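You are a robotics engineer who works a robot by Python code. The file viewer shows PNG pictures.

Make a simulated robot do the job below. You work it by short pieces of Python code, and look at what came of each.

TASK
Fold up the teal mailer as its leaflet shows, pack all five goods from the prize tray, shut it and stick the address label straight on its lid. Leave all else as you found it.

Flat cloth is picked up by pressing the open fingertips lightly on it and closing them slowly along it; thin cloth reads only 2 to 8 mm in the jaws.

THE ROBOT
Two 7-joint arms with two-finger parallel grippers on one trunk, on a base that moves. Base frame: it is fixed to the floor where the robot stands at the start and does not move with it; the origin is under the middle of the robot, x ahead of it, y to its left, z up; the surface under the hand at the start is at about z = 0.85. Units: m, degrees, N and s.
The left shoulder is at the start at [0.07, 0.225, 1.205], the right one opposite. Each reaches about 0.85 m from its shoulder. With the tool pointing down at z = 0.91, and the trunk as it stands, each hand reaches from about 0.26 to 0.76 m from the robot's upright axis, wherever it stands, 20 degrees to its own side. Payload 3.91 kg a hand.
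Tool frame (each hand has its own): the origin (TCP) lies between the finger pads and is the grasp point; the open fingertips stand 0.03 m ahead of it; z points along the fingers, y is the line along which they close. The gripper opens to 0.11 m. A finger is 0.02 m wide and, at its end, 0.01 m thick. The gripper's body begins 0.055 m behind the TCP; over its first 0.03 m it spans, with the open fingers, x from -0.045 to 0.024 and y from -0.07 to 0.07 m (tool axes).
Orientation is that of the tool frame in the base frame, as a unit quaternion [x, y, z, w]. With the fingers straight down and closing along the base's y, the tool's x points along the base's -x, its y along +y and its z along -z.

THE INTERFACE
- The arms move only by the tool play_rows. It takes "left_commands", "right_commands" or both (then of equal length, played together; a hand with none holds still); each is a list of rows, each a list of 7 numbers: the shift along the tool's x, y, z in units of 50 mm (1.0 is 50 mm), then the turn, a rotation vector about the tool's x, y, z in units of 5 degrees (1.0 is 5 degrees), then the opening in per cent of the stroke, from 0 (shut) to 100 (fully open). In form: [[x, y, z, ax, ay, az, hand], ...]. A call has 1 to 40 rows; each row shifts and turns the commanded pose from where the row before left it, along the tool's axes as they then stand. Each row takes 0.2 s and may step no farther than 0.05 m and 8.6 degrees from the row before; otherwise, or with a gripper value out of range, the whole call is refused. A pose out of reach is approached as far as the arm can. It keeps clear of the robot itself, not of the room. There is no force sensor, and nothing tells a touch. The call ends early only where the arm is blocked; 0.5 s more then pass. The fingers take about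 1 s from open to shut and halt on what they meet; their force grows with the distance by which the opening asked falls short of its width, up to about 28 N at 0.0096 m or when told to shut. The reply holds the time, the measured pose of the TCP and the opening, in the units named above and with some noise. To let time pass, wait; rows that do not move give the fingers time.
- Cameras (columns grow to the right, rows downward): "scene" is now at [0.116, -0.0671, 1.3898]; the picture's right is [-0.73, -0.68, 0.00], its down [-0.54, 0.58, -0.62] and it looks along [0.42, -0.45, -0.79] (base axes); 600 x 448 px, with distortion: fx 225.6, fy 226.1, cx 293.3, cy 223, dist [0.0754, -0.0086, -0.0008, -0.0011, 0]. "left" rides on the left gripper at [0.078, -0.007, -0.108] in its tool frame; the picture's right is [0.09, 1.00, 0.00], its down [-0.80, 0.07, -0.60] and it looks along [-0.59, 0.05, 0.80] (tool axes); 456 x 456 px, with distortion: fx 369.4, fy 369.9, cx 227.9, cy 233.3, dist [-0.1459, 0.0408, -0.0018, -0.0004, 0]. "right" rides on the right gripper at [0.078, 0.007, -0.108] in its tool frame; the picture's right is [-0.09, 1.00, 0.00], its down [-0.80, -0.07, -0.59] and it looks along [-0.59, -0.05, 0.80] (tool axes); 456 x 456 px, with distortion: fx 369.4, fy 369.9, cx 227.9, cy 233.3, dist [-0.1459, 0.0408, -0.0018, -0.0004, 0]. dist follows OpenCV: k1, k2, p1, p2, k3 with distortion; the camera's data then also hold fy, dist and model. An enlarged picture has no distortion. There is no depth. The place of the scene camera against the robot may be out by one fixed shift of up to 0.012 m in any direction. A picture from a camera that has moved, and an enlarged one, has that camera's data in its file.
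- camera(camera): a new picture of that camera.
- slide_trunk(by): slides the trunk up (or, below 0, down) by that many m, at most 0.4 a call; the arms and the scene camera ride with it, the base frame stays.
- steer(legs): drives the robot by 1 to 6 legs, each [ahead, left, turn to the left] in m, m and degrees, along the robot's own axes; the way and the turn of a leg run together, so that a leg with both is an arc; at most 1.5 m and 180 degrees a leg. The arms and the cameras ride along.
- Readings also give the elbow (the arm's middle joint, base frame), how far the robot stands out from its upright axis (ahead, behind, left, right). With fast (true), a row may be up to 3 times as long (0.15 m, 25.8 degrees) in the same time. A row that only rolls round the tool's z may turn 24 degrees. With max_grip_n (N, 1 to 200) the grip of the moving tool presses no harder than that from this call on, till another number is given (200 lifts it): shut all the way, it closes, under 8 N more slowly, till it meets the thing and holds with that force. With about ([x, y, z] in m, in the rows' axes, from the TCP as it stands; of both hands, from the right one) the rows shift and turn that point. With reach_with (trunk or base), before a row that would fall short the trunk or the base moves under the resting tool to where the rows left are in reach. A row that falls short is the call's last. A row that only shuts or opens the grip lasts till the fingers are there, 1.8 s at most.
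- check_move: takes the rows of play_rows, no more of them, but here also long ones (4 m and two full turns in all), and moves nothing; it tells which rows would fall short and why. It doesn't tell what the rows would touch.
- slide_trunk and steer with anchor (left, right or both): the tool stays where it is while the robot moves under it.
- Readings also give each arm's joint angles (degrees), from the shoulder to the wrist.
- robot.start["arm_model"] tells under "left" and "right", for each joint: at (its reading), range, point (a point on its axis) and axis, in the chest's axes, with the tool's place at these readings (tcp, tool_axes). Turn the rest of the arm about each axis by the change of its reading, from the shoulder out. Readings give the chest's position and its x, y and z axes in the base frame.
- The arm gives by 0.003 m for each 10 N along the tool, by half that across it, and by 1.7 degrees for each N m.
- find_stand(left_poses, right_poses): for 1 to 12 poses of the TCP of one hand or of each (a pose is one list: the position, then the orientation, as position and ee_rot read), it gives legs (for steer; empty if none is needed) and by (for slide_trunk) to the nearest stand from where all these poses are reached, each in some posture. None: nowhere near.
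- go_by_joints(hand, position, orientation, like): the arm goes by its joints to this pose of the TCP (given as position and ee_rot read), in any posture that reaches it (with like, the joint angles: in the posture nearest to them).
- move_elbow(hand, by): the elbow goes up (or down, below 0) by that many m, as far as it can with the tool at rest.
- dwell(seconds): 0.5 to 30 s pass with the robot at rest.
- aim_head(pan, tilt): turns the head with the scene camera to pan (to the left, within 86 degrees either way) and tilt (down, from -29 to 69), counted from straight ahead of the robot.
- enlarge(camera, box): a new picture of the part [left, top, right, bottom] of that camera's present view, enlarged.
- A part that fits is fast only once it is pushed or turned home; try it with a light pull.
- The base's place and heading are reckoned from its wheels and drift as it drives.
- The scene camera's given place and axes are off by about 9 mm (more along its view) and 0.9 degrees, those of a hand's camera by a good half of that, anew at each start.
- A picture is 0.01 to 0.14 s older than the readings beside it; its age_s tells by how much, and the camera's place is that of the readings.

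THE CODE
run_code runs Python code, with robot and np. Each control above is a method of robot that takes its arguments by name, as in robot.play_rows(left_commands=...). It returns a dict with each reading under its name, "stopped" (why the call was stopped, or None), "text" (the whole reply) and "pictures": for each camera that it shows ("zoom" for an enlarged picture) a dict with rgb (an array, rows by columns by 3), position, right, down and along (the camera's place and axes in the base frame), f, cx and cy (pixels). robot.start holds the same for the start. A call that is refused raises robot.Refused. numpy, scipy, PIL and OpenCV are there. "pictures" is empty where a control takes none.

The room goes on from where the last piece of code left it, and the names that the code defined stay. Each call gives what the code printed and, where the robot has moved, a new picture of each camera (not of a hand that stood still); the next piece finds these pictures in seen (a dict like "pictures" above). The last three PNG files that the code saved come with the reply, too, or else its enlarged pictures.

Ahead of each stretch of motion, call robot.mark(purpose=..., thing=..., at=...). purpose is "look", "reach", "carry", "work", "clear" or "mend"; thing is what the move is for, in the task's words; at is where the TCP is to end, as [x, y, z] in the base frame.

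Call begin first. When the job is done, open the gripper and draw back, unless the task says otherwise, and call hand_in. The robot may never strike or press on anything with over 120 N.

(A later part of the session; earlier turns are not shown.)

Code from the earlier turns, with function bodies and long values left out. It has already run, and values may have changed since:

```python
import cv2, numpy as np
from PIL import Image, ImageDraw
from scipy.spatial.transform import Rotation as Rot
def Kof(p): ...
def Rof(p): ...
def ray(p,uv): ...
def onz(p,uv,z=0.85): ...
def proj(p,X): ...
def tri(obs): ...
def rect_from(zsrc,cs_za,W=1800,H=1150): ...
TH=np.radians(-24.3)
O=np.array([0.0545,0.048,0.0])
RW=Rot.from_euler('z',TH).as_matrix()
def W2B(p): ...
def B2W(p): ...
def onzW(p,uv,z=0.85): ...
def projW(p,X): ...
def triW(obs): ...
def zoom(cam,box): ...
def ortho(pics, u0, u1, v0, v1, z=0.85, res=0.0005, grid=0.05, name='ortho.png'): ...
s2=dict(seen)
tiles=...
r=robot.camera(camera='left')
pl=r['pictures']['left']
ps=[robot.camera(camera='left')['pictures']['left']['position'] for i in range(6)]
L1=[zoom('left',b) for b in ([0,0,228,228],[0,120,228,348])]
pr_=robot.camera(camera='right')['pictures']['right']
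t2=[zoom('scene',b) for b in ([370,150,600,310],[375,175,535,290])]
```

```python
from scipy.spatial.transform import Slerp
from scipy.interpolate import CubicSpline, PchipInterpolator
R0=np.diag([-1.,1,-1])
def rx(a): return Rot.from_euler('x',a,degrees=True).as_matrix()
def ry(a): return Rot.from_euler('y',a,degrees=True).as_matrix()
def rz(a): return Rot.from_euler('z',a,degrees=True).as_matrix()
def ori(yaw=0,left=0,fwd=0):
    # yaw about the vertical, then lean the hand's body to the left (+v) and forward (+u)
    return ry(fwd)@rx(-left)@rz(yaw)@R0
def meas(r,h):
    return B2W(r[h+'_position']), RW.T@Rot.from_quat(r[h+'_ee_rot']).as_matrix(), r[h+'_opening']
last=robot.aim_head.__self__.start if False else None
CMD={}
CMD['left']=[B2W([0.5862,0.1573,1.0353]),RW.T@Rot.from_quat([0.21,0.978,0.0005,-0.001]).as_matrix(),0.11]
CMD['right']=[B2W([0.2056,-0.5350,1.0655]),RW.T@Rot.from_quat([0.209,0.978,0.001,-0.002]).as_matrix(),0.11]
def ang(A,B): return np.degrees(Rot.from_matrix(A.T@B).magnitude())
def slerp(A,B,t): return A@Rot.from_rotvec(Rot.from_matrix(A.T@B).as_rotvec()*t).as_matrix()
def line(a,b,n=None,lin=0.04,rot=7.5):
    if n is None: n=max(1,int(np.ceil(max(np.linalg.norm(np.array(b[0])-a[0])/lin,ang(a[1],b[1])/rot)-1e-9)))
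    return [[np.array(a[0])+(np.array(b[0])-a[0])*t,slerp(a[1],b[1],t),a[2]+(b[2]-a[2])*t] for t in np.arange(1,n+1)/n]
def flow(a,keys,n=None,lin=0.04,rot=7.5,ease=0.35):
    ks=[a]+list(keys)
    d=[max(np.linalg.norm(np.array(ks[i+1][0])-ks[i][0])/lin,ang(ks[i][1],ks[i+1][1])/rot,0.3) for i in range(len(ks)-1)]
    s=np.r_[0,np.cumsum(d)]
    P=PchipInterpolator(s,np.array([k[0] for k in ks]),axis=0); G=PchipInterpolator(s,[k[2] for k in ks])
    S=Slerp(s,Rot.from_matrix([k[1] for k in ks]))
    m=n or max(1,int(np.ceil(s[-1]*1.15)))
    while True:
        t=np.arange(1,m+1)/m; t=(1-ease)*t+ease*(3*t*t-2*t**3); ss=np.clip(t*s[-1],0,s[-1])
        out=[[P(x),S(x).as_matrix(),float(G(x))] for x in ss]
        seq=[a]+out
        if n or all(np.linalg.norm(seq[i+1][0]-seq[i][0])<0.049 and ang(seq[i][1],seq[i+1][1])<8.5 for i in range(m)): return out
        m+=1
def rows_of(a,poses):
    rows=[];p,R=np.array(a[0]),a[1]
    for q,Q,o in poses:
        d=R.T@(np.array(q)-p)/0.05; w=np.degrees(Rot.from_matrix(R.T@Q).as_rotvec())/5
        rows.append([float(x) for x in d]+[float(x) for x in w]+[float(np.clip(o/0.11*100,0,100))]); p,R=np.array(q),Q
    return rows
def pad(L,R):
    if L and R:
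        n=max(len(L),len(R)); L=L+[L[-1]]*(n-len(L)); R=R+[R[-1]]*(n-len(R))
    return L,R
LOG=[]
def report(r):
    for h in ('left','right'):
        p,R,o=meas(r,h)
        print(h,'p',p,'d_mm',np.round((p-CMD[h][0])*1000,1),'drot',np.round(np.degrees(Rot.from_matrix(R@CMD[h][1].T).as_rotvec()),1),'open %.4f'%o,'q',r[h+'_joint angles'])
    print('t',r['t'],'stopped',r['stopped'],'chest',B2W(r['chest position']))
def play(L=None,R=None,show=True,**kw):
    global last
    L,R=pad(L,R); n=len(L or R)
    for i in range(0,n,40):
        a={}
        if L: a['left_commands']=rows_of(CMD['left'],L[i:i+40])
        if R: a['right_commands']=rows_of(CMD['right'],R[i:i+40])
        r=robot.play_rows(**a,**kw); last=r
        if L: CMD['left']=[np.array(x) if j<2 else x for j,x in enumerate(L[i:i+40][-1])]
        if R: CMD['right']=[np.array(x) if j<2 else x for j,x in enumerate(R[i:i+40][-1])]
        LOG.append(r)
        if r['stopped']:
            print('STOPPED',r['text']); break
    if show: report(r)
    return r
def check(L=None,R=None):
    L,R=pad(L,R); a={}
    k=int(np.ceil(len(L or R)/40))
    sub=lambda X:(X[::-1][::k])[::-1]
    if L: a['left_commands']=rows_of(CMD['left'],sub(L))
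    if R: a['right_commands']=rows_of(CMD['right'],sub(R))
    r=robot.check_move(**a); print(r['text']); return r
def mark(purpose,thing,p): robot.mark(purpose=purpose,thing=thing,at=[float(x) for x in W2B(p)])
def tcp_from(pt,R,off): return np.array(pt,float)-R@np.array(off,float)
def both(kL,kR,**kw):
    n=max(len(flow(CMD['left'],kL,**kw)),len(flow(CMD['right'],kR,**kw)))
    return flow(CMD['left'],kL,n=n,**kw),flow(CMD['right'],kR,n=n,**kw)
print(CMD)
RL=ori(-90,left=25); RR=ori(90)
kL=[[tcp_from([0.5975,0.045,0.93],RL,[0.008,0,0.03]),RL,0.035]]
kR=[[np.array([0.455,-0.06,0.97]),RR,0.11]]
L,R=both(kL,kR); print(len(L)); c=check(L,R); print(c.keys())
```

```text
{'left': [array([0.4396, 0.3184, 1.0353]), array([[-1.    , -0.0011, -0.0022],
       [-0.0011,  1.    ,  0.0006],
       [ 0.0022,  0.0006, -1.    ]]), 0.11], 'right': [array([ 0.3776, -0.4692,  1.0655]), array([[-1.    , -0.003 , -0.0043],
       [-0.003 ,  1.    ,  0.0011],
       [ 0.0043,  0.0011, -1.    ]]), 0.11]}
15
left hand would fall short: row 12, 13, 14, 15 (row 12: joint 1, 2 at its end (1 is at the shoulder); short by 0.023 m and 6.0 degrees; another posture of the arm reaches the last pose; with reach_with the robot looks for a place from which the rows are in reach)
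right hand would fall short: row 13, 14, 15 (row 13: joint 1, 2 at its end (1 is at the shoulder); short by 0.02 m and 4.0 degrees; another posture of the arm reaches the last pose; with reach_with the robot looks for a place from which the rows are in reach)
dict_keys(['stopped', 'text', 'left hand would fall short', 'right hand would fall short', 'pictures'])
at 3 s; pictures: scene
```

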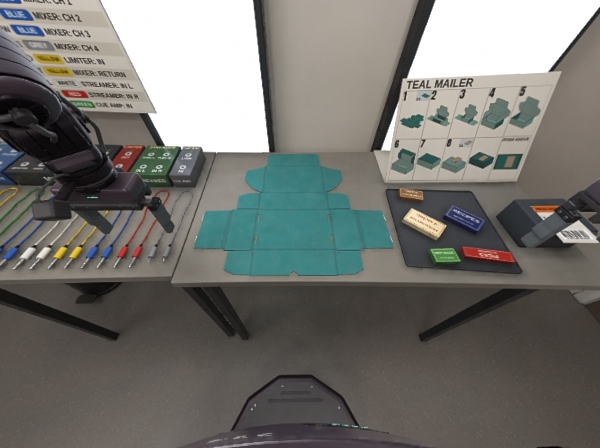

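```python
from scipy.optimize import least_squares
AM=robot.start['arm_model']
CH=B2W(r['chest position']) if 'chest position' in r else B2W([0.056,0.0453,1.2049])
print(CH)
def rod(ax,a):
    K=np.array([[0,-ax[2],ax[1]],[ax[2],0,-ax[0]],[-ax[1],ax[0],0]]); return np.eye(3)+np.sin(a)*K+(1-np.cos(a))*K@K
MD={}
for h in AM:
    m=AM[h]; ax=np.array(m['axis']); ax/=np.linalg.norm(ax,axis=1,keepdims=True)
    T=np.array(m['tool_axes']).T; u_,s_,v_=np.linalg.svd(T)
    MD[h]=dict(ax=ax,pt=np.array(m['point']),at=np.array(m['at']),rng=np.array(m['range']),tcp=np.array(m['tcp']),T=u_@v_)
def fk(h,q,ch=None,full=False):
    m=MD[h]; R=np.eye(3); t=np.zeros(3); pts=[];axs=[]
    ch=CH if ch is None else ch
    for i in range(7):
        pts.append(R@m['pt'][i]+t+ch); axs.append(R@m['ax'][i])
        Ri=rod(m['ax'][i],np.radians(q[i]-m['at'][i])); t=R@(m['pt'][i]-Ri@m['pt'][i])+t; R=R@Ri
    p=R@m['tcp']+t+ch; T=R@m['T']
    return (p,T,np.array(pts),np.array(axs)) if full else (p,T)
def ik(h,p,R,q0,ch=None,center=0.0,it=60):
    m=MD[h]; q=np.array(q0,float); lo,hi=m['rng'][:,0]+0.5,m['rng'][:,1]-0.5
    for k in range(it):
        P,T,pts,axs=fk(h,q,ch,True)
        e=np.r_[(p-P),0.25*Rot.from_matrix(R@T.T).as_rotvec()]
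        J=np.r_[np.cross(axs,P-pts).T,0.25*axs.T]
        free=np.ones(7)
        for _ in range(3):
            Jf=J*free; Ji=Jf.T@np.linalg.inv(Jf@Jf.T+1e-4*np.eye(6)); dq=Ji@e
            if center:
                x=(q-(lo+hi)/2)/((hi-lo)/2); dq+=(np.diag(free)-Ji@Jf)@(-center*x**5)*(k<it-10)
            qn=q+np.degrees(dq); bad=((qn<lo)|(qn>hi))&(free>0)
            if not bad.any(): break
            free[bad]=0
        s=min(1,0.3/max(np.abs(dq).max(),1e-9)); q=np.clip(q+np.degrees(dq)*s,lo,hi)
        if not center and np.linalg.norm(e)<1e-5: break
    P,T=fk(h,q,ch); return q,np.linalg.norm(P-p),ang(T,R)
def margin(h,q):
    m=MD[h]; return np.minimum(q-m['rng'][:,0],m['rng'][:,1]-q).min()
rng=np.random.default_rng(0)
def postures(h,p,R,ch=None,n=30,center=0.3):
    out=[]
    for i in range(n):
        m=MD[h]; q0=rng.uniform(m['rng'][:,0]*0.8,m['rng'][:,1]*0.9)
        q,e,a=ik(h,p,R,q0,ch,center=center,it=80)
        if e<0.001 and a<0.5 and not any(np.abs(q-o).max()<12 for o in out): out.append(q)
    for q in sorted(out,key=lambda q:-margin(h,q)): print('  ',h,np.round(q),'margin %.0f'%margin(h,q),'elbow',np.round(fk(h,q,ch,True)[2][3],2))
    return out
print(fk('left',MD['left']['at'])[0],fk('right',MD['right']['at'])[0])
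for h in MD:
    print(h,fk(h,np.zeros(7),np.zeros(3),True))
for dz in (0,0.1,0.2):
    print('dz',dz); ch=CH+[0,0,dz]
    postures('right',np.array([0.455,-0.04,0.88]),RR,ch); postures('left',tcp_from([0.5975,0.035,0.852],RL,[0.008,0,0.03]),RL,ch)
```

```text
[ 0.0025 -0.0018  1.2049]
[0.4383 0.3185 1.0376] [ 0.3756 -0.4692  1.0685]
left (array([ 0.0687,  0.225 , -0.8497]), array([[-1.    , -0.0002,  0.0029],
       [-0.0002,  1.    , -0.0005],
       [-0.0029, -0.0005, -1.    ]]), array([[ 0.0663,  0.1555,  0.0003],
       [ 0.0663,  0.2255,  0.0003],
       [ 0.0665,  0.2254, -0.0897],
       [ 0.0871,  0.2253, -0.2996],
       [ 0.0679,  0.2252, -0.5847],
       [ 0.0682,  0.2252, -0.6597],
       [ 0.0683,  0.2251, -0.7147]]), array([[ 0.    , -1.    ,  0.0005],
       [ 1.    ,  0.    ,  0.003 ],
       [-0.003 ,  0.0004,  1.    ],
       [ 0.0001, -1.    ,  0.0004],
       [ 1.    ,  0.0001,  0.003 ],
       [ 0.0001, -1.    ,  0.0005],
       [-0.0029,  0.0005,  1.    ]]))
right (array([ 0.069 , -0.2249, -0.8494]), array([[-1.    ,  0.0001,  0.0031],
       [ 0.0001,  1.    , -0.0005],
       [-0.0031, -0.0005, -1.    ]]), array([[ 0.0663, -0.1545,  0.0005],
       [ 0.0663, -0.2245,  0.0005],
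       [ 0.0666, -0.2246, -0.0895],
       [ 0.0873, -0.2247, -0.2994],
       [ 0.0682, -0.2248, -0.5844],
       [ 0.0684, -0.2248, -0.6594],
       [ 0.0686, -0.2248, -0.7144]]), array([[ 0.    , -1.    ,  0.0005],
       [-1.    ,  0.    , -0.0031],
       [ 0.0032, -0.0005, -1.    ],
       [-0.0001, -1.    ,  0.0006],
       [-1.    ,  0.0001, -0.0032],
       [-0.0001, -1.    ,  0.0005],
       [ 0.0031, -0.0005, -1.    ]]))
dz 0
   right [ 100.   16. -114.   95.  -68.    8.   79.] margin 16 elbow [ 0.36 -0.29  1.25]
   left [  86.   20. -100.   61.  -61.   20.   46.] margin 23 elbow [0.36 0.31 1.18]
dz 0.1
   right [  81.   15. -109.   83.  -68.   -6.   69.] margin 16 elbow [ 0.36 -0.29  1.25]
   right [   9.   -4.  -26.   92.    2. -102.  -66.] margin 13 elbow [ 0.13 -0.2   1.01]
   left [ 72.  13. -94.  45. -59.  15.  33.] margin 25 elbow [0.35 0.27 1.21]
   left [ 84. -22. 133.  42.  65.   6. 152.] margin 1 elbow [0.35 0.12 1.26]
dz 0.2
   right [  9.  -4. -24.  76.  -9. -86. -57.] margin 19 elbow [ 0.14 -0.2   1.11]
   right [  9.  -5. -26.  76.   5. -86. -69.] margin 18 elbow [ 0.13 -0.19  1.11]
   right [ 59.  13. -94.  65. -67. -23.  49.] margin 17 elbow [ 0.32 -0.27  1.25]
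   left [  66.   -2. -121.   20.  -38.   36.   42.] margin 18 elbow [0.34 0.2  1.27]
   left [ 44.  -7.   6.  23. -35. -62. -58.] margin 16 elbow [0.29 0.19 1.2 ]
at 3 s; pictures: none, as the robot has not moved
```

```python
def bestq(h,p,R,seed,ch):
    q,e,a=ik(h,np.array(p),R,seed,ch,center=0.3,it=70)
    return q,(margin(h,q) if e<0.001 and a<0.5 else -e*1000-a)
tests={'front':([0.455,-0.04,0.88],ori(90)),'front2':([0.51,-0.04,0.93],ori(90,fwd=-25)),
'bear':([0.67,-0.13,0.88],ori(0)),'bear45':([0.67,-0.15,0.90],ori(0,left=-45)),'bear45f':([0.68,-0.15,0.90],ori(0,left=-35,fwd=30)),
'bearUp':([0.61,-0.17,0.92],ori(90,left=-55)),'side':([0.557,-0.22,0.88],ori(0)),'side45':([0.557,-0.25,0.91],ori(0,left=-50)),
'inner':([0.557,-0.07,0.92],ori(0,left=20)),'holdF':([0.56,-0.02,0.88],ori(0,fwd=-38)),'good':([0.68,-0.38,0.885],ori(80)),'good2':([0.46,-0.5,0.885],ori(85)),
'flap':([0.63,-0.16,1.0],ori(90,left=-85)),'tuck':([0.6,-0.05,1.1],ori(0,fwd=-50)),'label':([0.48,-0.67,0.93],ori(90,fwd=-70))}
seeds={'a':[90,15,-105,80,-65,0,60],'b':[15,0,-15,75,0,-85,-60]}
for fam in seeds:
    print(fam)
    for k,(p,R) in tests.items():
        s=''
        for dz in (0,0.08,0.16,0.22):
            q,mg=bestq('right',p,R,seeds[fam],CH+[0,0,dz]); s+=' | %5.0f %s'%(mg,' '.join('%4d'%x for x in q))
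        print('%8s'%k,s)
```

```text
a
   front  |    16   99   15 -114   94  -67    7   78 |    16   84   15 -110   86  -67   -3   71 |    17   68   13 -101   73  -67  -15   58 |    19   54   11  -89   60  -65  -26   42
  front2  |    16  102   19 -110  102  -68  -16   82 |    16   84   20 -103   96  -67  -31   72 |    23   56   22  -82   86  -61  -50   46 |    39   45   21  -77   79  -44  -54   26
    bear  |    -2   89   -8 -145   20  -62   50  132 |   -35   79    8 -101   36  -68    2  119 |   -64   71   10 -101   33  -57    2   99 |  -112   65   21 -105   48  -40   -3   87
  bear45  |    24   84   15 -114   26  -50   62  120 |    13   74   10 -125   15  -23   69  139 |  -109   69   30  -98   45  -49   38   89 |  -179   70   36 -102   62  -44   10   66
 bear45f  |  -143   95   31 -116   62  -62   41  116 |  -241   92   25 -108   80  -65   14   94 |  -260   85   28 -104   80  -65    8   94 |  -331   86   21 -104   80  -65    2   77
  bearUp  |    31   80   38  -95   56  -53   51   29 |    34   72   31  -97   42  -50   54   22 |    24   65   20 -111   25  -27   66   34 |   -20   58   16 -115   17  -11   68   44
    side  |    10   93   33 -109   75  -74    7  132 |    12   79   31  -99   66  -72   -2  125 |    14   63   26  -85   52  -69  -13  112 |    20   53   18  -69   35  -64  -24   94
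  side45  |    23   79   52  -92   66  -61   46  110 |    25   69   45  -91   55  -58   46  103 |    30   63   33  -97   35  -53   54   97 |    18   58   24 -113   20  -27   67  115
   inner  |   -56   75  -17   -9    6  -65 -106   85 |   -40   71  -17  -31    2  -65  -84   88 |     8   53   -7  -38   28  -76  -81  102 |   -15   69  -13 -123   26  -70    1  137
   holdF  |    36   32   15  -45   96  -39  -78   86 |    44   37   20  -63   88  -24  -67   87 |    41   36   18  -72   76   -7  -58   79 |    36   33   12  -74   63    1  -50   73
    good  |   -25   90   22 -122   26  -69   27   20 |   -47   85   30 -117   41  -58   15   28 |   -62   77   29 -118   38  -49   14   30 |  -105   74   37 -116   53  -40    2   34
   good2  |     5   92   72 -104   78  -78    3   11 |    14   73   68  -94   72  -69    0    9 |    22   58   61  -86   60  -62   -1    3 |    27   51   52  -81   47  -57   -1   -2
    flap  |    40   73   38  -85   49  -36   75   41 |    34   67   31  -91   37  -19   81   46 |   -14   57   21  -94   20   11   87   67 |   -46   54   27  -97   32   11   75   62
    tuck  |     7  106   24  -93   99  -77  -33  162 |     5   75   25  -70   98  -79  -57  146 |    42   42   25  -53  100  -32  -73   89 |    48   45   28  -67   96  -16  -66   85
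   label  |  -601   88   15 -105   80  -83  -34   81 |  -599   85   15 -105   80  -83  -34   81 |  -604   82   15 -105   80  -83  -34   82 |  -669   86   15 -105   80  -75  -17   71
b
   front  |   -84    1    0  -19  107  -36  -85  -32 |    10   11   -2  -30   94   13 -105  -73 |    19    8   -4  -24   83   -3  -92  -61 |    21   11   -1  -24   70  -24  -82  -41
  front2  |    13   20    5  -36  108    9 -101  -62 |    25   14    7  -36  102    2  -89  -54 |    34   13   10  -39   93   -3  -77  -45 |    35   14   11  -44   83   -3  -68  -40
    bear  |    14   53   -8  -10   42   24  -97  -11 |    16   52   -7   -5   31   -2  -84   10 |   -24   49   -8   -3   23   10  -73    0 |   -62   35   -9   -1   40   18  -68  -10
  bear45  |    16   68   -6   41   22   54  -94  -62 |    18   60   -4   48   21   12  -87  -30 |   -32   51   -5   48   23   -5  -82  -19 |   -86   43   -5   46   35  -10  -82  -17
 bear45f  |   -59   56  -12   29   40   23  -97  -13 |  -181   30   -6   17   65   14  -85  -42 |  -142   36  -16   40   58   15  -99  -42 |  -190   22  -16   22   75    3 -100   -2
  bearUp  |   -87   21    0   -7   97    0  -98  -70 |     7   48  -15   55   53    5 -108 -120 |  -104   15    0  -14   81    0  -74  -59 |   -19   47    0   61   19  -11  -84 -114
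    side  |   -83   13   -1   -2   92   14  -85  -12 |    13   23    1   -7   78   24 -102  -16 |    21   22   -2   -3   66   24  -88  -19 |    21   23   -1    0   55    6  -78   -6
  side45  |  -145   35  -22   58   84  -17  -85  -25 |  -128   50   -2   57   31    3  -85  -35 |    10   42   -4   48   44   35 -104  -65 |    22   46    2   59   23   22  -89  -59
   inner  |  -123   27    2  -34   80   14  -85   14 |     4   37   -1  -40   68   14 -111   18 |    16   35   -4  -41   55   23  -98   12 |    15   35   -7  -38   43    7  -88   26
   holdF  |    31   23    8  -48   97   32  -79   16 |    31   18    8  -47   88   24  -67   25 |    31   18    8  -51   76   17  -56   36 |    29   21    5  -54   63   15  -47   43
    good  |    24   63   15    7   25  -29  -90  -67 |    -3   65   12    5    9    0  -75  -94 |   -46   46    9   10   30    5  -76  -99 |   -77   34   11    3   43  -10  -68  -75
   good2  |   -85    8    7   38   95  -25  -85  -98 |    11   19    9   41   81  -28 -104  -99 |    26   17   15   38   66  -45  -89  -80 |    38   17   22   26   52  -45  -73  -73
    flap  |  -230   17    0  -15  131   46 -109  -60 |  -192    0    0  -19  105    0  -38  -24 |  -176    0    0  -17   97    0  -36  -34 |  -191    2    0  -19   84    0  -25  -33
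    tuck  |    20   41    8  -38  107   15  -95   23 |    30   34   12  -45  105   33  -85   13 |    34   25   11  -45  100   34  -72   12 |    35   21   12  -46   95   29  -64   18
   label  |    35  -14   48   43   70  -48    8  -55 |    38   -7   45   36   58  -46   13  -67 |    37    1   47   17   38  -37   28  -69 |    10   20   45  -31   12    0   50  -36
at 3 s; pictures: none, as the robot has not moved
```

```python
print(onzW(s2['scene'],(295,375),0.15),onzW(s2['scene'],(295,375),0.3))
for fam in seeds:
    print(fam)
    for k,(p,R) in tests.items():
        s=''
        for du,dz in ((0.06,0.1),(0.06,0.16),(0.1,0.1),(0.1,0.16)):
            q,mg=bestq('right',p,R,seeds[fam],CH+[du,0,dz]); s+=' | %5.0f %s'%(mg,' '.join('%4d'%x for x in q))
        print('%8s'%k,s)
```

```text
[[ 0.2453 -0.0093  0.15  ]] [[ 0.2329 -0.0084  0.3   ]]
a
   front  |    16   80   17 -110   96  -67  -10   78 |    17   67   17 -104   86  -67  -19   67 |    16   80   18 -111  104  -67  -14   84 |    16   66   19 -105   94  -67  -23   73
  front2  |    15   82   20 -107  105  -69  -36   82 |    18   57   25  -89   97  -65  -52   60 |    14   86   18 -112  112  -70  -37   92 |    15   60   24  -95  103  -69  -54   70
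    bear  |     9   73    5  -90   30  -74   -6  113 |    15   71   -5 -123   16  -60   22  123 |    10   74   16  -95   54  -73   -6  127 |    12   61   11  -77   39  -71  -21  111
  bear45  |    26   69   24  -91   37  -57   40  106 |    21   66   15 -107   23  -42   53  113 |    26   63   35  -81   56  -58   29  109 |    28   60   27  -83   41  -56   33  101
 bear45f  |  -106   82   25 -110   50  -69   37  108 |  -196   87   34 -111   64  -69   22   92 |     3   75    6 -143   18  -29   87  154 |  -150   80   24 -119   51  -69   34   88
  bearUp  |    34   63   43  -86   63  -49   42   22 |    36   59   36  -88   49  -48   45   16 |    36   58   51  -81   75  -48   37   24 |    37   53   44  -82   63  -46   39   17
    side  |    13   74   40  -97   82  -71   -9  131 |    15   61   36  -87   73  -68  -17  122 |    13   72   45  -96   92  -71  -12  136 |    15   58   42  -86   83  -68  -20  126
  side45  |    28   58   56  -81   71  -56   38  105 |    29   54   49  -82   59  -54   40   98 |    30   51   63  -75   82  -54   34  106 |    31   46   56  -75   71  -52   35  100
   inner  |   -73   66  -19  -30    2  -65  -88   92 |   -59   62  -22  -53    2  -67  -70  102 |  -149   50   12  -67   63  -65  -54  115 |   -85   43   17  -71   73  -67  -57  123
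   holdF  |    44   34   25  -71   97  -14  -71   86 |    47   32   23  -77   88    0  -63   78 |    40   33   29  -76  103   -9  -74   87 |    48   32   26  -83   94    7  -67   77
    good  |    19   78   21 -120   21  -64   27   19 |     1   71   15 -145   16  -42   45   41 |    14   77   37 -100   46  -69    5   20 |    18   68   30  -94   30  -65    3   12
   good2  |    18   59   78  -83   84  -66   -3   10 |    25   49   72  -80   76  -59   -4    6 |    21   49   84  -77   92  -63   -4   11 |    28   42   78  -76   84  -55   -5    8
    flap  |    44   59   42  -81   56  -34   71   32 |    37   57   34  -89   43  -24   77   33 |    49   53   50  -76   69  -33   65   32 |    44   52   42  -82   57  -30   70   27
    tuck  |    -7   83   28  -85  110  -80  -53  163 |    31   35   29  -53  112  -30  -79   88 |   -30   62   37  -71  121  -67  -67  142 |   -12   86   30 -102  116  -65  -58  166
   label  |  -593   77   15 -105   80  -83  -51   83 |  -613   81   15 -105   80  -83  -34   82 |  -604   77   15 -105   80  -83  -50   83 |  -601   73   15 -105   80  -83  -51   80
b
   front  |    11    1    2  -34  103   12 -103  -68 |    21    0    0  -30   94    3  -93  -62 |    11   -3    5  -37  109   11 -103  -63 |    21   -6    4  -34  101    5  -93  -60
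  front2  |    26    8   15  -43  111    4  -89  -48 |    35    7   17  -46  103    5  -79  -45 |    25    7   21  -49  117    5  -90  -42 |    34    6   22  -53  109   10  -80  -43
    bear  |    16   35   -7  -11   55   22  -92   -8 |    17   36   -6   -8   45    2  -82    7 |    18   27   -4  -15   68   27  -97  -10 |    17   26   -6  -10   60   15  -87   -2
  bear45  |     8   47  -14   40   47   37  -98  -54 |    12   49  -10   50   33   27  -87  -51 |     5   37  -17   33   61   42 -106  -57 |     8   44  -14   45   43   52  -92  -74
 bear45f  |   -23   55   -5   33   24    6 -104   -4 |   -50   47   -6   36   31  -10 -100    7 |     9   58   -4   26   17   31 -105  -26 |   -14   52   -1   36   16   -9  -97    6
  bearUp  |  -109    9    0  -12  103   17 -103  -81 |   -95    2    0  -10   95    0  -78  -73 |  -109   -4    0  -12  111    0  -85  -69 |  -104   -5    0  -12  103    0  -78  -71
    side  |    12   11    3   -8   91   23 -102  -15 |    22   10    0   -6   81   28  -92  -21 |    11    3    4   -8   99   23 -103  -13 |    21    2    1   -8   90   29  -94  -21
  side45  |  -155   42  -11   58   47   20  -85  -55 |  -106   41    2   60   25  -17  -85  -24 |  -186   38   -6   60   40   -4  -85  -35 |  -137   31   -9   61   48  -15  -85  -29
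   inner  |   -57   19    5  -36   85   -4  -96   36 |    10   26    2  -45   73   19 -105   20 |   -61   11   10  -37   96   -5  -97   39 |     7   20    5  -47   83   14 -107   27
   holdF  |    35   12   12  -55   95   37  -66   19 |    34   10   11  -54   86   30  -57   27 |    35   10   15  -61  100   48  -67   15 |    36    6   12  -57   91   39  -57   21
    good  |    28   43   14   12   42  -38  -87  -61 |    27   45   15    5   29  -26  -75  -69 |    20   31    9   19   61  -30  -95  -71 |    33   33   15   12   47  -38  -81  -60
   good2  |    11   12    3   48   90  -29 -103 -104 |    21   10    7   47   80  -43  -93  -89 |    10    8    0   52   97  -28 -104 -109 |    20    6    3   53   87  -43  -95  -95
    flap  |  -198   -8    0  -20  115    0  -43  -27 |  -175   -9    0  -17  109    0  -43  -39 |  -159   -8    0  -17  125    4  -75  -60 |  -189  -15    0  -19  114    0  -43  -35
    tuck  |    27   33   23  -54  116   25  -88   31 |    32   29   23  -60  111   41  -79   21 |  -202   41  -19   11   75  -33  -93    8 |    25   36   31  -72  119   37  -83   37
   label  |    37  -18   41   43   62  -47   18  -68 |    42  -12   44   31   48  -41   27  -71 |    34  -25   39   48   65  -49   20  -68 |    39  -19   41   38   52  -45   28  -74
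at 3 s; pictures: none, as the robot has not moved
```

```python
old_tiles=tiles; old_L=[pl]+L1
mark('reach','teal mailer (working stand)',[0.52,0.318,1.175])
r=robot.slide_trunk(by=0.14)
r=robot.steer(legs=[[0.08,0,0]]); last=r
print(r['text'])
CH=B2W(r['chest position']); print(CH)
```

```text
t: 7.3
left_position: [0.6592, 0.1242, 1.1732]
left_ee_rot: [0.21, 0.978, 0.001, -0.001]
left_opening: 0.1101
left_joint angles: [-27.4, 132.2, 25.6, 112.7, -66.2, 29.9, 138.7]
left_elbow: [0.4692, 0.3441, 1.5207]
right_position: [0.2792, -0.5677, 1.2056]
right_ee_rot: [0.21, 0.978, 0.002, -0.002]
right_opening: 0.1101
right_joint angles: [0.8, 133.9, -12.2, 110.2, -62.4, 37.1, 114.3]
right_elbow: [0.0225, -0.4258, 1.5516]
trunk travel left (down, up): [-0.84, 0.1]
robot x, y, heading: [0.1244, 0.0155, -23.9]
stands out: [0.497, 0.265, 0.522, 0.539]
chest position: [0.128, 0.012, 1.3461]
chest axes: [[0.9125, -0.409, -0.0049], [0.4091, 0.9125, 0.0005], [0.0043, -0.0025, 1.0]]
head pan, tilt: [0.0, 51.9]
[ 0.0818 -0.0026  1.3461]
at 7 s; pictures: scene, right, left
```

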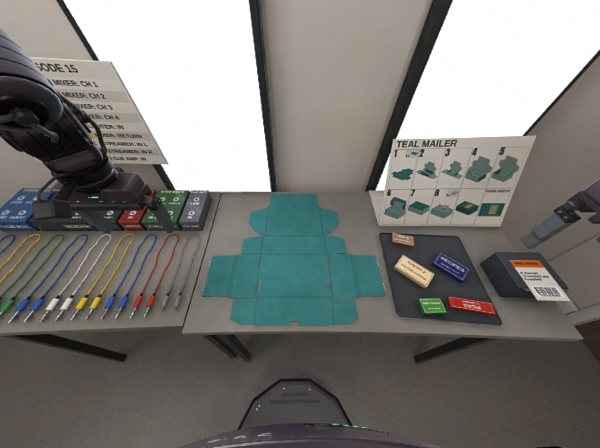

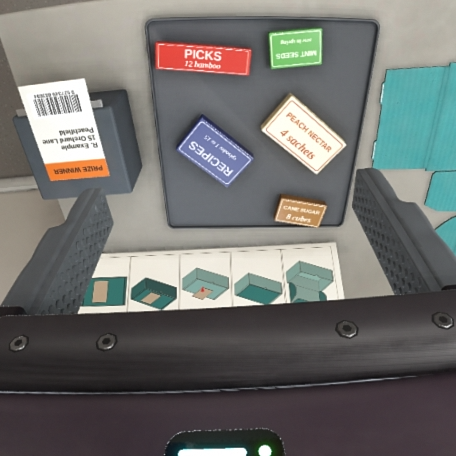

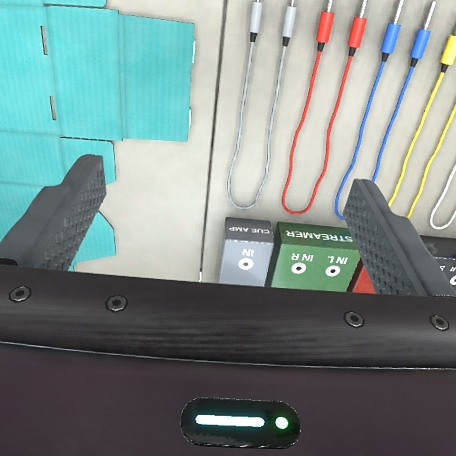

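```python
VIEWS=[]
def snap(cam,boxes=(),tag=''):
    p=robot.camera(camera=cam)['pictures'][cam]
    v=dict(cam=cam,pic=p,z=[zoom(cam,b) for b in boxes],r=last,tag=tag); VIEWS.append(v); return v
Q4=[[0,0,228,228],[228,0,456,228],[0,114,228,342],[228,114,456,342]]
vR0=snap('right',Q4+[[0,60,150,210],[150,10,350,210]],'stand')
vL0=snap('left',Q4,'stand')
vS0=snap('scene',[[190,185,400,340],[195,240,300,330],[285,240,395,330],[240,185,350,270],[370,220,510,330],[470,235,590,325]],'stand')
pL=tcp_from([0.5975,0.085,0.97],RL,[0.008,0,0.03]); pR=np.array([0.47,-0.085,0.99])
qL,mg=bestq('left',pL,RL,[75,15,-100,70,-62,0,40],CH); print(qL,mg)
qR,mg=bestq('right',pR,RR,seeds['a'],CH); print(qR,mg)
for h,q in (('left',qL),('right',qR)):
    q0=np.array(last[h+'_joint angles'])
    for t in np.linspace(0,1,7):
        P,T,pts,_=fk(h,q0+(q-q0)*t,full=True); print(h,P,pts[3])
Image.fromarray(vR0['z'][4]['rgb']).save('a.png'); Image.fromarray(vS0['z'][5]['rgb']).save('b.png')
```

```text
[ 80.104   38.3439 -95.1414  86.7866 -59.8021   9.7828  48.5264] 24.19793604051427
[  94.6771   26.6916 -113.8539  110.3224  -68.1245   -3.2572   82.0858] 15.875490586209011
left [0.5167 0.3182 1.1788] [0.2592 0.4395 1.5229]
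left [0.5117 0.4099 1.1705] [0.1897 0.4905 1.4771]
left [0.5062 0.431  1.116 ] [0.1594 0.5185 1.4003]
left [0.5246 0.3762 1.0515] [0.1788 0.521  1.3212]
left [0.5556 0.2711 1.0113] [0.2401 0.4984 1.2687]
left [0.5785 0.1609 0.999 ] [0.3205 0.4542 1.2617]
left [0.5975 0.0904 1.0006] [0.3918 0.3934 1.3026]
right [ 0.4533 -0.4701  1.2099] [ 0.1642 -0.446   1.552 ]
right [ 0.4326 -0.4699  1.1343] [ 0.1297 -0.5008  1.4695]
right [ 0.4423 -0.3973  1.0576] [ 0.1447 -0.526   1.3781]
right [ 0.4619 -0.2821  1.013 ] [ 0.2047 -0.5197  1.3078]
right [ 0.4669 -0.1686  0.9987] [ 0.2896 -0.4839  1.2803]
right [ 0.4597 -0.0966  0.9933] [ 0.3712 -0.4235  1.3017]
right [ 0.47  -0.085  0.99 ] [ 0.424  -0.3455  1.362 ]
at 7 s; pictures: a.png, b.png
```

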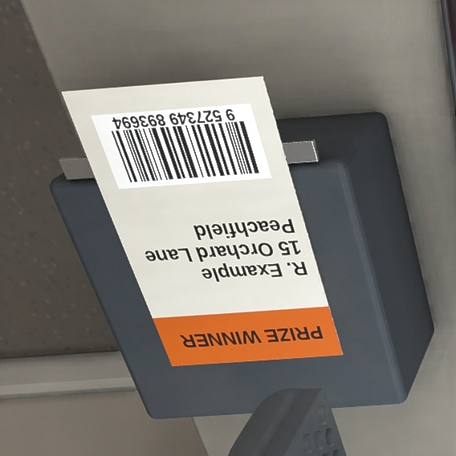

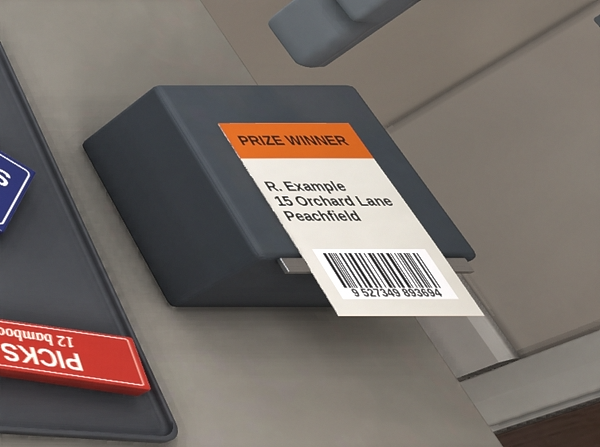

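```python
def goj(h,p,R,like):
    global last
    r=robot.go_by_joints(hand=h,position=[float(x) for x in W2B(p)],orientation=[float(x) for x in Rot.from_matrix(RW@R).as_quat()],like=[float(x) for x in like])
    CMD[h]=[np.array(p,float),R,CMD[h][2]]; last=r; LOG.append(r); return r
mark('reach','teal mailer base',pL); r=goj('left',pL,RL,qL); print(r['stopped'])
mark('reach','teal mailer front wall',pR); r=goj('right',pR,RR,qR); report(r)
```

```text
None
left p [0.5982 0.0914 1.0012] d_mm [0.7 0.9 0.6] drot [-0.1 -0.   0.1] open 0.1101 q [80.7, 38.7, -95.7, 87.6, -59.1, 9.8, 48.9]
right p [ 0.47   -0.0842  0.9893] d_mm [-0.   0.8 -0.7] drot [ 0.2  0.1 -0.2] open 0.1101 q [94.6, 27.4, -113.5, 111.0, -68.3, -3.7, 82.4]
t 17.3 stopped None chest [0.0827 0.0006 1.3482]
at 17 s; pictures: scene, right, left
```

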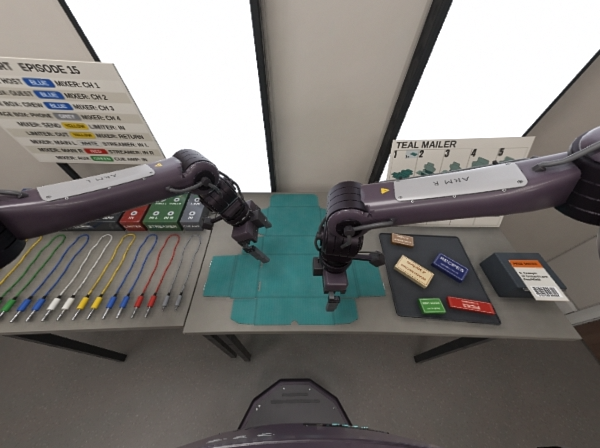

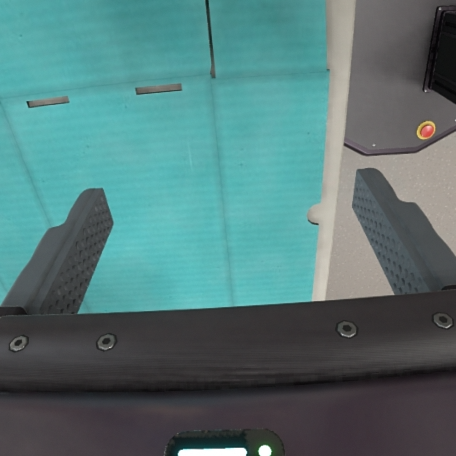

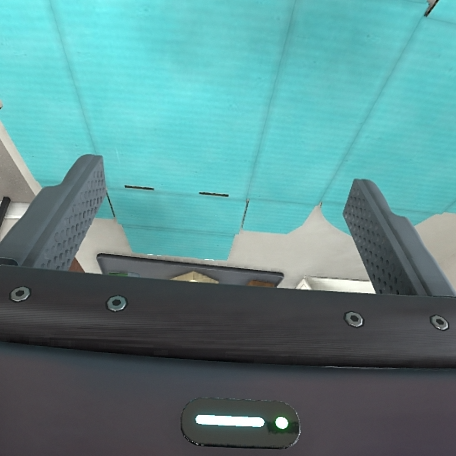

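```python
vR1=snap('right',Q4,'hover'); vL1=snap('left',Q4+[[90,160,270,280]],'hover')
vS1=snap('scene',[[190,185,400,340],[195,240,300,330],[285,240,395,330],[240,185,350,270]],'hover')
ft={}
for h,bs in (('right',([60,170,140,250],[330,150,410,230])),('left',([50,140,130,220],[320,165,400,245]))):
    ft[h]=[zoom(h,b) for b in bs]
im=np.vstack([np.hstack([z['rgb'] for z in ft[h]]) for h in ('right','left')])
Image.fromarray(im).save('a.png')
```

```text
at 17 s; pictures: a.png
```

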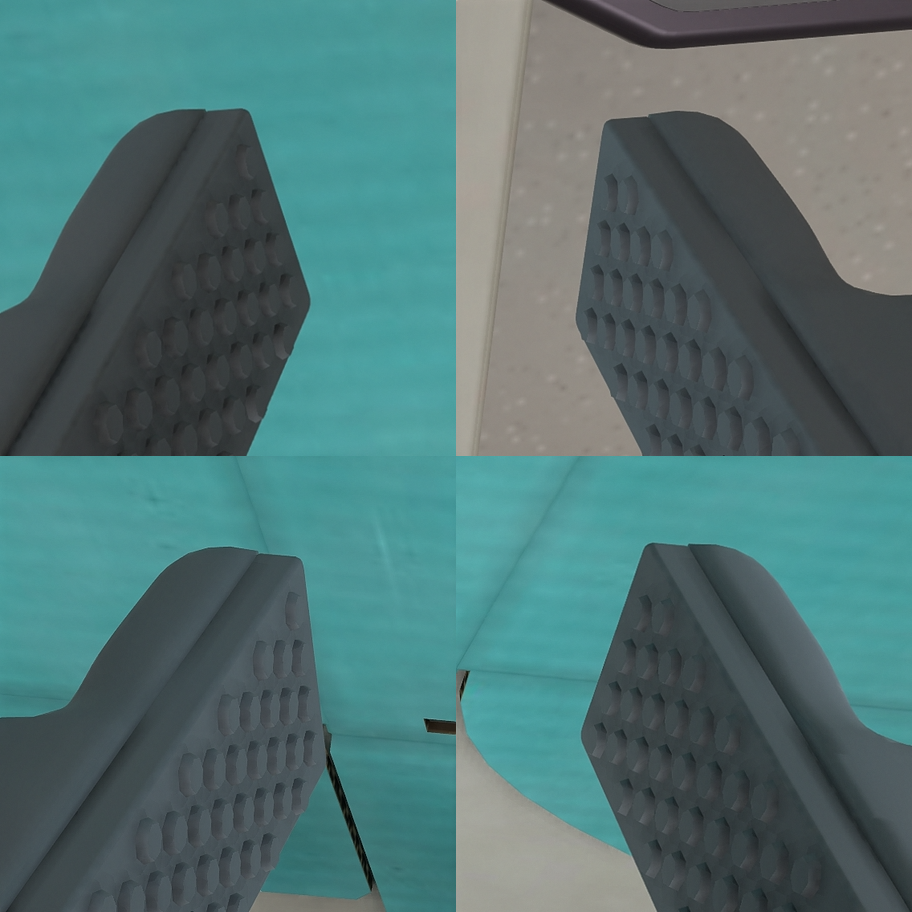

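```python
from scipy.ndimage import map_coordinates
# segments for b>=0 as (p0,p1), teal lies on the side given by inward point
SEG=[((-.151,.016),(-.151,.108),(-.1,.05)),((-.1495,.116),(-.1465,.153),(-.1,.14)),((-.145,.159),(-.135,.179),(-.1,.14)),((-.130,.181),(-.083,.181),(-.1,.14)),
((-.0705,.203),(-.068,.272),(0,.24)),((-.02,.275),(.02,.275),(0,.24)),((.0705,.203),(.068,.272),(0,.24)),
((.083,.181),(.130,.181),(.1,.14)),((.134,.179),(.1445,.159),(.1,.14)),((.1455,.153),(.1475,.125),(.1,.14)),
((.214,.1715),(.259,.1715),(.23,.13)),((.263,.168),(.284,.108),(.23,.13)),((.296,.099),(.34,.099),(.32,0)),((.362,.002),(.362,.072),(.32,0)),
((.026,.1065),(.051,.1065),(.04,0)),((.026,.111),(.051,.111),(.04,.2)),((-.026,.1065),(-.051,.1065),(-.04,0)),((-.026,.111),(-.051,.111),(-.04,.2)),
((.0235,.108),(.0235,.1095),(0,.109)),((.0535,.108),(.0535,.1095),(.1,.109)),((-.0235,.108),(-.0235,.1095),(0,.109)),((-.0535,.108),(-.0535,.1095),(-.1,.109))]
SP=[]
for i,(p0,p1,q) in enumerate(SEG):
    p0,p1,q=map(np.array,(p0,p1,q)); d=p1-p0; n=np.array([-d[1],d[0]])/np.linalg.norm(d)
    if n@(q-p0)>0: n=-n
    k=max(2,int(np.linalg.norm(d)/0.012)+1)
    for t in np.linspace(0,1,k):
        for s in (1,-1): SP.append((i,t,*((p0+d*t)*[1,s]),*(n*[1,s])))
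SP=np.array(SP); print(len(SP))
CAL={c:np.zeros(6) for c in ('scene','left','right')}
def cal(p,cam,c=None):
    c=CAL[cam] if c is None else c
    R=Rof(p); q=dict(p); q['position']=np.array(p['position'])+R@c[:3]
    R2=R@Rot.from_rotvec(c[3:]).as_matrix(); q['right'],q['down'],q['along']=R2.T; return q
def fastproj(p,X):
    c=(X-np.array(p['position']))@np.array([p['right'],p['down'],p['along']]).T
    x=c[:,0]/c[:,2];y=c[:,1]/c[:,2]; d=p.get('dist',None)
    if d is not None:
        r2=x*x+y*y;k=1+d[0]*r2+d[1]*r2*r2
        x,y=x*k+2*d[2]*x*y+d[3]*(r2+2*x*x),y*k+d[2]*(r2+2*y*y)+2*d[3]*x*y
    return np.c_[x*p['f']+p['cx'],y*p.get('fy',p['f'])+p['cy']],c[:,2]
def teal(rgb):
    f=rgb.astype(float); return ((f[...,1]+f[...,2])/2-f[...,0])
PICS=[]  # (cam,pic,group)
for z in old_tiles[1:]: PICS.append(('scene',z,0))
for z in old_L[1:]: PICS.append(('left',z,0))
for v in (vR0,vL0,vR1,vL1):
    for z in v['z'][:4]+(v['z'][4:] if v is vL1 else []): PICS.append((v['cam'],z,1))
for v in (vS0,):
    for z in v['z'][1:4]: PICS.append(('scene',z,1))
TE=[teal(p['rgb']) for _,p,_ in PICS]
NS=len(SEG)
def unpack(x): return dict(scene=x[0:6],left=x[6:12],right=x[12:18],pose=x[18:22],drift=x[22:25],w=x[25],seg=x[26:26+2*NS].reshape(NS,2),jit=x[26+2*NS:].reshape(-1,6))
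keys=sorted({tuple(np.round(p['position'],4)) for _,p,_ in PICS}); JID=[keys.index(tuple(np.round(p['position'],4))) for _,p,_ in PICS]
def modelpts(P,g,extra=0):
    i=SP[:,0].astype(int);t=SP[:,1]; off=P['seg'][i,0]*(1-t)+P['seg'][i,1]*t+extra
    ab=SP[:,2:4]+SP[:,4:6]*off[:,None]
    u,v,yaw,z=P['pose']
    if g==0: u,v,yaw=u+P['drift'][0],v+P['drift'][1],yaw+P['drift'][2]
    c,s=np.cos(yaw),np.sin(yaw)
    return W2B(np.c_[u+c*ab[:,0]-s*ab[:,1],v+s*ab[:,0]+c*ab[:,1],np.full(len(ab),z)])
def findedges(x,rng_m):
    P=unpack(x); obs=[]
    for k,((cam,p,g),T) in enumerate(zip(PICS,TE)):
        q=cal(p,cam,P[cam]+P['jit'][JID[k]]); a,dep=fastproj(q,modelpts(P,g)); b,_=fastproj(q,modelpts(P,g,0.001))
        h,w=T.shape; ids=[];uv=[];nn=[]
        for j in range(len(a)):
            if dep[j]<0.05: continue
            d=b[j]-a[j]; L=np.linalg.norm(d)
            if L<0.8: continue
            rr=rng_m if SP[j,0]<14 else min(rng_m,0.002)
            if SP[j,0]>=14 and rng_m>0.003: continue
            s=np.linspace(-rr*1000,rr*1000,81); pts=a[j]+s[:,None]*d
            if pts.min()<2 or pts[:,0].max()>w-3 or pts[:,1].max()>h-3: continue
            val=map_coordinates(T,[pts[:,1],pts[:,0]],order=1)
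            hi=val[:6].mean(); lo=val[-6:].mean()
            if hi<45 or lo>12: continue
            rgb=p['rgb'][int(pts[-1,1]),int(pts[-1,0])].astype(float)
            if SP[j,0]<14 and rgb.mean()<112: continue
            th=(hi+0)/2; idx=np.where((val[:-1]>=th)&(val[1:]<th))[0]
            if len(idx)!=1: continue
            i0=idx[0]; f=(val[i0]-th)/(val[i0]-val[i0+1]); ids.append(j); uv.append(pts[i0]+f*(pts[i0+1]-pts[i0]))
            # image normal of the edge
            tj=np.array([-SP[j,5],SP[j,4],0])@RW.T*0.001; tt=fastproj(q,modelpts(P,g)[j:j+1]+tj)[0][0]-a[j]; n=np.array([-tt[1],tt[0]]);n/=np.linalg.norm(n)
            nn.append(n*dep[j]/p['f'])
        obs.append((np.array(ids,int),np.array(uv).reshape(-1,2),np.array(nn).reshape(-1,2)))
    return obs
FT={'right':[(0,(247,108),1,-1),(0,(311,302),-1,-1),(1,(149,120),1,1),(1,(119,322),-1,1)],'left':[(0,(302,100),1,-1),(0,(329,304),-1,-1),(1,(194,87),1,1),(1,(124,282),-1,1)]}
rft=last
def resid(x,obs):
    P=unpack(x); out=[]; M={g:modelpts(P,g) for g in (0,1)}
    for k,((cam,p,g),(ids,uv,nn)) in enumerate(zip(PICS,obs)):
        if len(ids)==0: continue
        a,_=fastproj(cal(p,cam,P[cam]+P['jit'][JID[k]]),M[g][ids]); out.append(((a-uv)*nn).sum(1)/0.0004)
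    for h in FT:
        pos=np.array(rft[h+'_position']);R=Rot.from_quat(rft[h+'_ee_rot']).as_matrix()
        for zi,uv,sx,sy in FT[h]:
            X=pos+R@np.array([sx*P['w'],sy*0.05505,0.03]); z=ft[h][zi]
            a,dep=fastproj(cal(z,h,P[h]),X[None]); out.append((a[0]-uv)*dep[0]/z['f']/0.0003)
    out+= [P['scene'][:3]/0.007,P['scene'][3:]/0.01,P['left'][:3]/0.003,P['left'][3:]/0.006,P['right'][:3]/0.003,P['right'][3:]/0.006,
           P['drift']/[0.004,0.004,0.006],[(P['w']-0.009)/0.002],P['seg'].ravel()/0.002,(P['jit']/[.0006,.0006,.0006,.002,.002,.002]).ravel()]
    return np.concatenate(out)
x=np.zeros(26+2*NS+6*len(keys)); x[18:22]=[0.5575,0.001,0.007,0.852]; x[25]=0.009
Rs=Rof(old_tiles[0]); x[0:3]=Rs.T@(RW@[0.014,0.002,0])
for rr in (0.009,0.005,0.003,0.002):
    obs=findedges(x,rr); sol=least_squares(resid,x,args=(obs,),loss='soft_l1',x_scale=0.001,max_nfev=25); x=sol.x
    P=unpack(x); print(rr,[len(o[0]) for o in obs],'rms',np.sqrt(np.mean(sol.fun**2)),P['pose'])
for k in ('scene','left','right','drift','w'): print(k,P[k])
print(np.round(P['seg']*1000,1).T); print(np.round(P['jit']*1000,1))
cov=np.linalg.inv(sol.jac.T@sol.jac); print('sd',np.sqrt(np.diag(cov))[:26]*1000)
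```

```text
166
0.009 [36, 36, 38, 23, 15, 18, 0, 22, 0, 15, 22, 0, 22, 0, 0, 12, 0, 13, 6, 6, 11, 9, 10, 39, 39, 56] rms 1.1887283775650581 [ 0.5541  0.0008 -0.0078  0.8527]
0.005 [36, 36, 42, 24, 17, 18, 0, 24, 0, 17, 22, 0, 21, 0, 0, 12, 0, 13, 10, 7, 15, 9, 16, 40, 39, 58] rms 0.33343534566185234 [ 0.5545  0.0007 -0.009   0.8525]
0.003 [56, 55, 63, 66, 29, 25, 0, 24, 0, 17, 42, 0, 26, 0, 16, 12, 0, 13, 25, 8, 30, 11, 36, 59, 58, 77] rms 0.32476735144101654 [ 0.5544  0.001  -0.0108  0.8526]
0.002 [52, 49, 64, 64, 29, 25, 0, 22, 0, 17, 42, 0, 25, 0, 20, 12, 0, 13, 29, 9, 31, 13, 32, 57, 56, 77] rms 0.3217637748402613 [ 0.5543  0.001  -0.0109  0.8526]
scene [-0.0072 -0.0073  0.0054  0.0057  0.0073  0.0122]
left [ 0.0005  0.0015 -0.0069 -0.0038  0.0005 -0.0092]
right [-0.0016 -0.0034 -0.0024  0.0009  0.0074 -0.0031]
drift [0.0032 0.0006 0.001 ]
w 0.009539370577255093
[[ 0.7  0.1  0.5  0.6  0.8  0.5 -0.3  0.5  0.2  0.4  0.8  2.4  0.4  3.7 -0.1 -0.3  0.  -0.2 -0.3 -0.4  0.5 -1.3]
 [ 0.7  0.4  0.2  0.6  0.4  0.5 -0.3  0.5 -0.1  0.3  1.1  2.7  0.3  3.9 -0.  -0.2 -0.  -0.3 -0.3 -0.4  0.5 -1.3]]
[[-0.1 -0.1 -0.3  1.2 -0.3 -0.2]
 [ 0.5  0.3  0.1 -0.9  1.4  1.2]
 [ 0.1  0.1  0.3 -0.9  0.6  0.5]
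 [-0.  -0.1 -1.   0.8  0.1 -0.1]
 [-0.1  0.2 -0.3 -1.9 -1.  -0.4]
 [-0.4 -0.2  2.7  2.1 -0.5  0.7]
 [-0.8 -0.4 -0.4  0.3 -0.7  0.6]]
sd [0.9765 1.3624 0.9673 2.2687 1.8722 1.9897 0.4017 0.3753 0.4546 1.92   2.0516 1.6091 0.5404 0.5958 0.4425 3.3949 2.7783 2.0696 0.7719 0.5289 1.6896 0.7096
 0.9158 0.8776 1.832  0.1492]
at 17 s; pictures: none, as the robot has not moved
```

```python
for k in CAL: CAL[k]=P[k].copy()
BL=dict(u=0.5543,v=0.0010,yaw=-0.0109)
def bw(a,b,z=0.0):
    c,s=np.cos(BL['yaw']),np.sin(BL['yaw']); return np.array([BL['u']+c*a-s*b,BL['v']+s*a+c*b,ZT+z])
ZT=0.8503
YW=np.degrees(BL['yaw'])
RL=ori(-90+YW,left=25); RR=ori(90+YW,fwd=-2)
offL=[0.0095,0,0.03]
def A_off(o,s=1): return [0,s*o/2,0.03]
kL=[[tcp_from(bw(0.040,0.04,0.04),RL,offL),RL,0.04],[tcp_from(bw(0.040,0.035,0.007),RL,offL),RL,0.035]]
kR=[[tcp_from(bw(-0.1552,-0.045,0.04),RR,A_off(0.11)),RR,0.11],[tcp_from(bw(-0.1552,-0.04,0.008),RR,A_off(0.11)),RR,0.11]]
L,R=both(kL,kR,n=None) if False else (flow(CMD['left'],kL,n=7),flow(CMD['right'],kR,n=7))
L2=line(L[-1],[tcp_from(bw(0.040,0.035,-0.0025),RL,offL),RL,0.035],n=4); R2=line(R[-1],[tcp_from(bw(-0.1552,-0.04,0.004),RR,A_off(0.11)),RR,0.11],n=4)
c=check(L+L2,R+R2)
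mark('reach','teal mailer (hold base, front wall edge)',R2[-1][0])
if 'short' not in c['text']: r=play(L+L2,R+R2)
```

```text
every row is in reach
left p [0.594  0.0406 0.8835] d_mm [-0.6  1.   4.5] drot [-0.4  0.   0. ] open 0.0358 q [69.2, 25.7, -99.2, 71.9, -48.9, 6.1, 43.4]
right p [ 0.4512 -0.0378  0.8864] d_mm [-1.4  0.1  0.2] drot [-0.1 -0.   0. ] open 0.1101 q [82.5, 14.9, -119.5, 99.1, -59.7, -14.1, 83.6]
t 20.9 stopped None chest [ 0.0787 -0.001   1.3428]
at 21 s; pictures: scene, right, left
```

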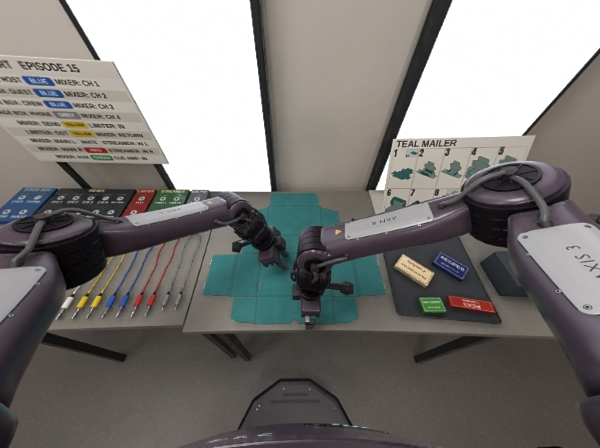

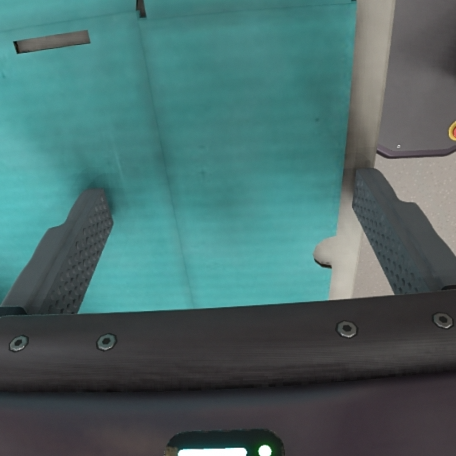

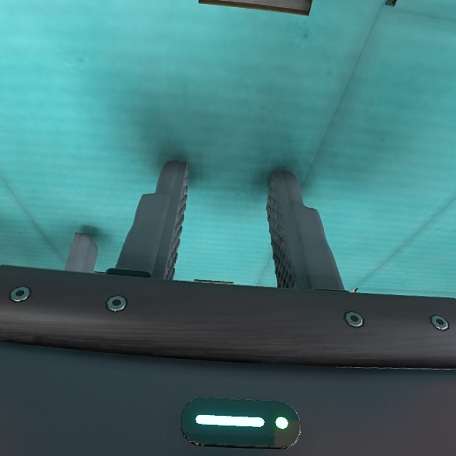

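```python
p=tcp_from(bw(-0.1545,-0.04,-0.0004),RR,A_off(0.11))
mark('work','teal mailer front wall',p)
r=play(R=line(CMD['right'],[p,RR,0.11],n=2))
a=zoom('right',[300,140,420,260])
r=play(R=[[p,RR,0.0]],max_grip_n=4)
b=zoom('right',[300,140,420,260])
Image.fromarray(np.hstack([a['rgb'],b['rgb']])).save('a.png')
```

```text
left p [0.594  0.0405 0.8834] d_mm [-0.5  0.9  4.4] drot [-0.4  0.   0. ] open 0.0358 q [69.3, 25.7, -99.2, 71.9, -49.0, 6.1, 43.5]
right p [ 0.4538 -0.038   0.8816] d_mm [ 0.6 -0.1 -0.2] drot [-0.2 -0.   0. ] open 0.1101 q [82.0, 14.7, -119.7, 98.2, -59.2, -14.2, 83.0]
t 22.0 stopped None chest [ 0.0789 -0.001   1.3428]
left p [0.5975 0.0404 0.8844] d_mm [3.  0.7 5.4] drot [-0.3 -0.3  0.2] open 0.0348 q [69.3, 25.6, -99.2, 71.7, -48.8, 5.9, 43.4]
right p [ 0.4499 -0.0379  0.882 ] d_mm [-3.4 -0.   0.2] drot [-0.1  0.4  0.3] open 0.0858 q [81.8, 14.8, -119.6, 98.3, -59.4, -14.0, 82.6]
t 28.0 stopped None chest [ 0.0789 -0.0012  1.3428]
at 28 s; pictures: scene, right, a.png
```

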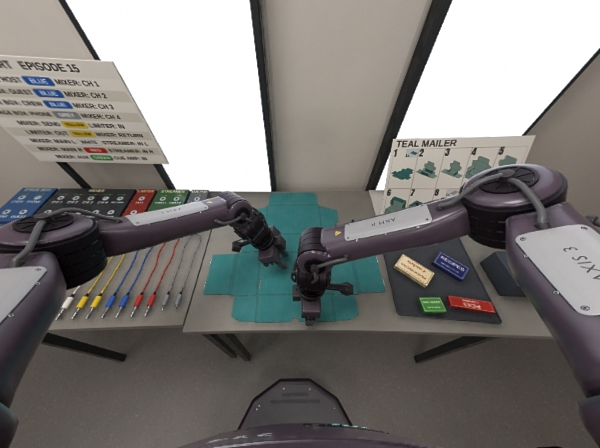

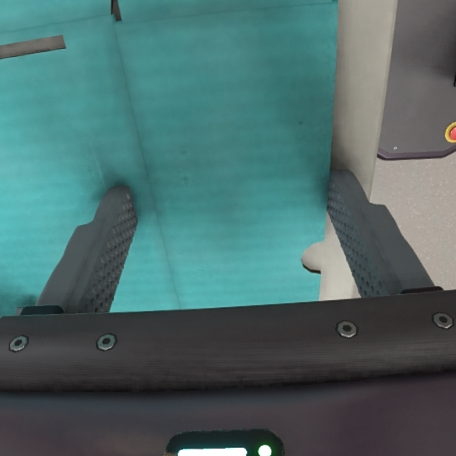

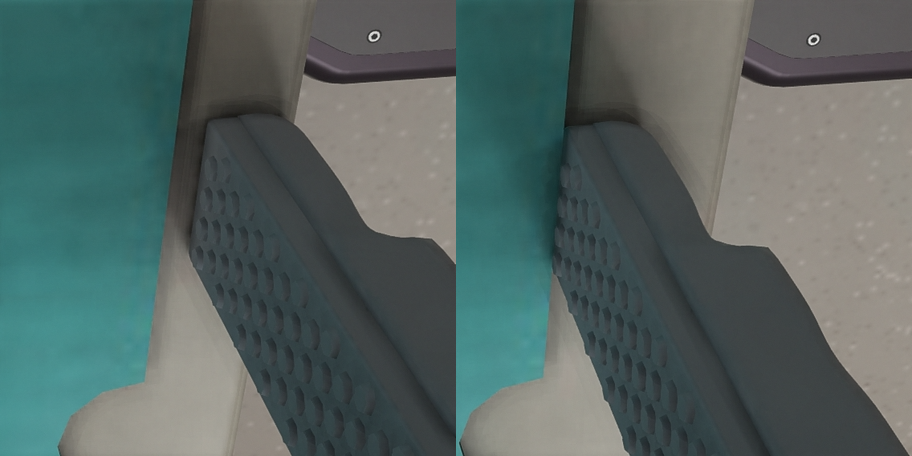

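```python
uc=0.483; vW=CMD['right'][0][1]
def fw(phi,rho,lean,o):
    R=ori(90+YW,fwd=-lean); pt=np.array([uc-rho*np.cos(np.radians(phi)),vW,ZT-0.0004+(rho+0.003)*np.sin(np.radians(phi))])
    return [tcp_from(pt,R,A_off(o+0.001)),R,o]
ps=[fw(ph,0.0745,2+ph*0.5,0.084) for ph in (0,2,5,9,14,19,24,29,33)]
mark('work','teal mailer front wall',ps[-1][0])
r=play(R=ps,max_grip_n=200)
a=zoom('scene',[220,240,380,345])
```

```text
left p [0.5975 0.0404 0.8844] d_mm [3.  0.7 5.4] drot [-0.4 -0.2  0.1] open 0.0348 q [69.1, 25.6, -99.3, 71.6, -48.6, 5.9, 43.3]
right p [ 0.4519 -0.0378  0.9338] d_mm [ 0.6  0.6 -0.2] drot [0.1 0.1 0. ] open 0.0843 q [87.2, 14.9, -119.7, 112.6, -64.2, -32.3, 96.4]
t 30.7 stopped None chest [ 0.0808 -0.001   1.3448]
at 31 s; pictures: scene, right, 096_zoom.png
```

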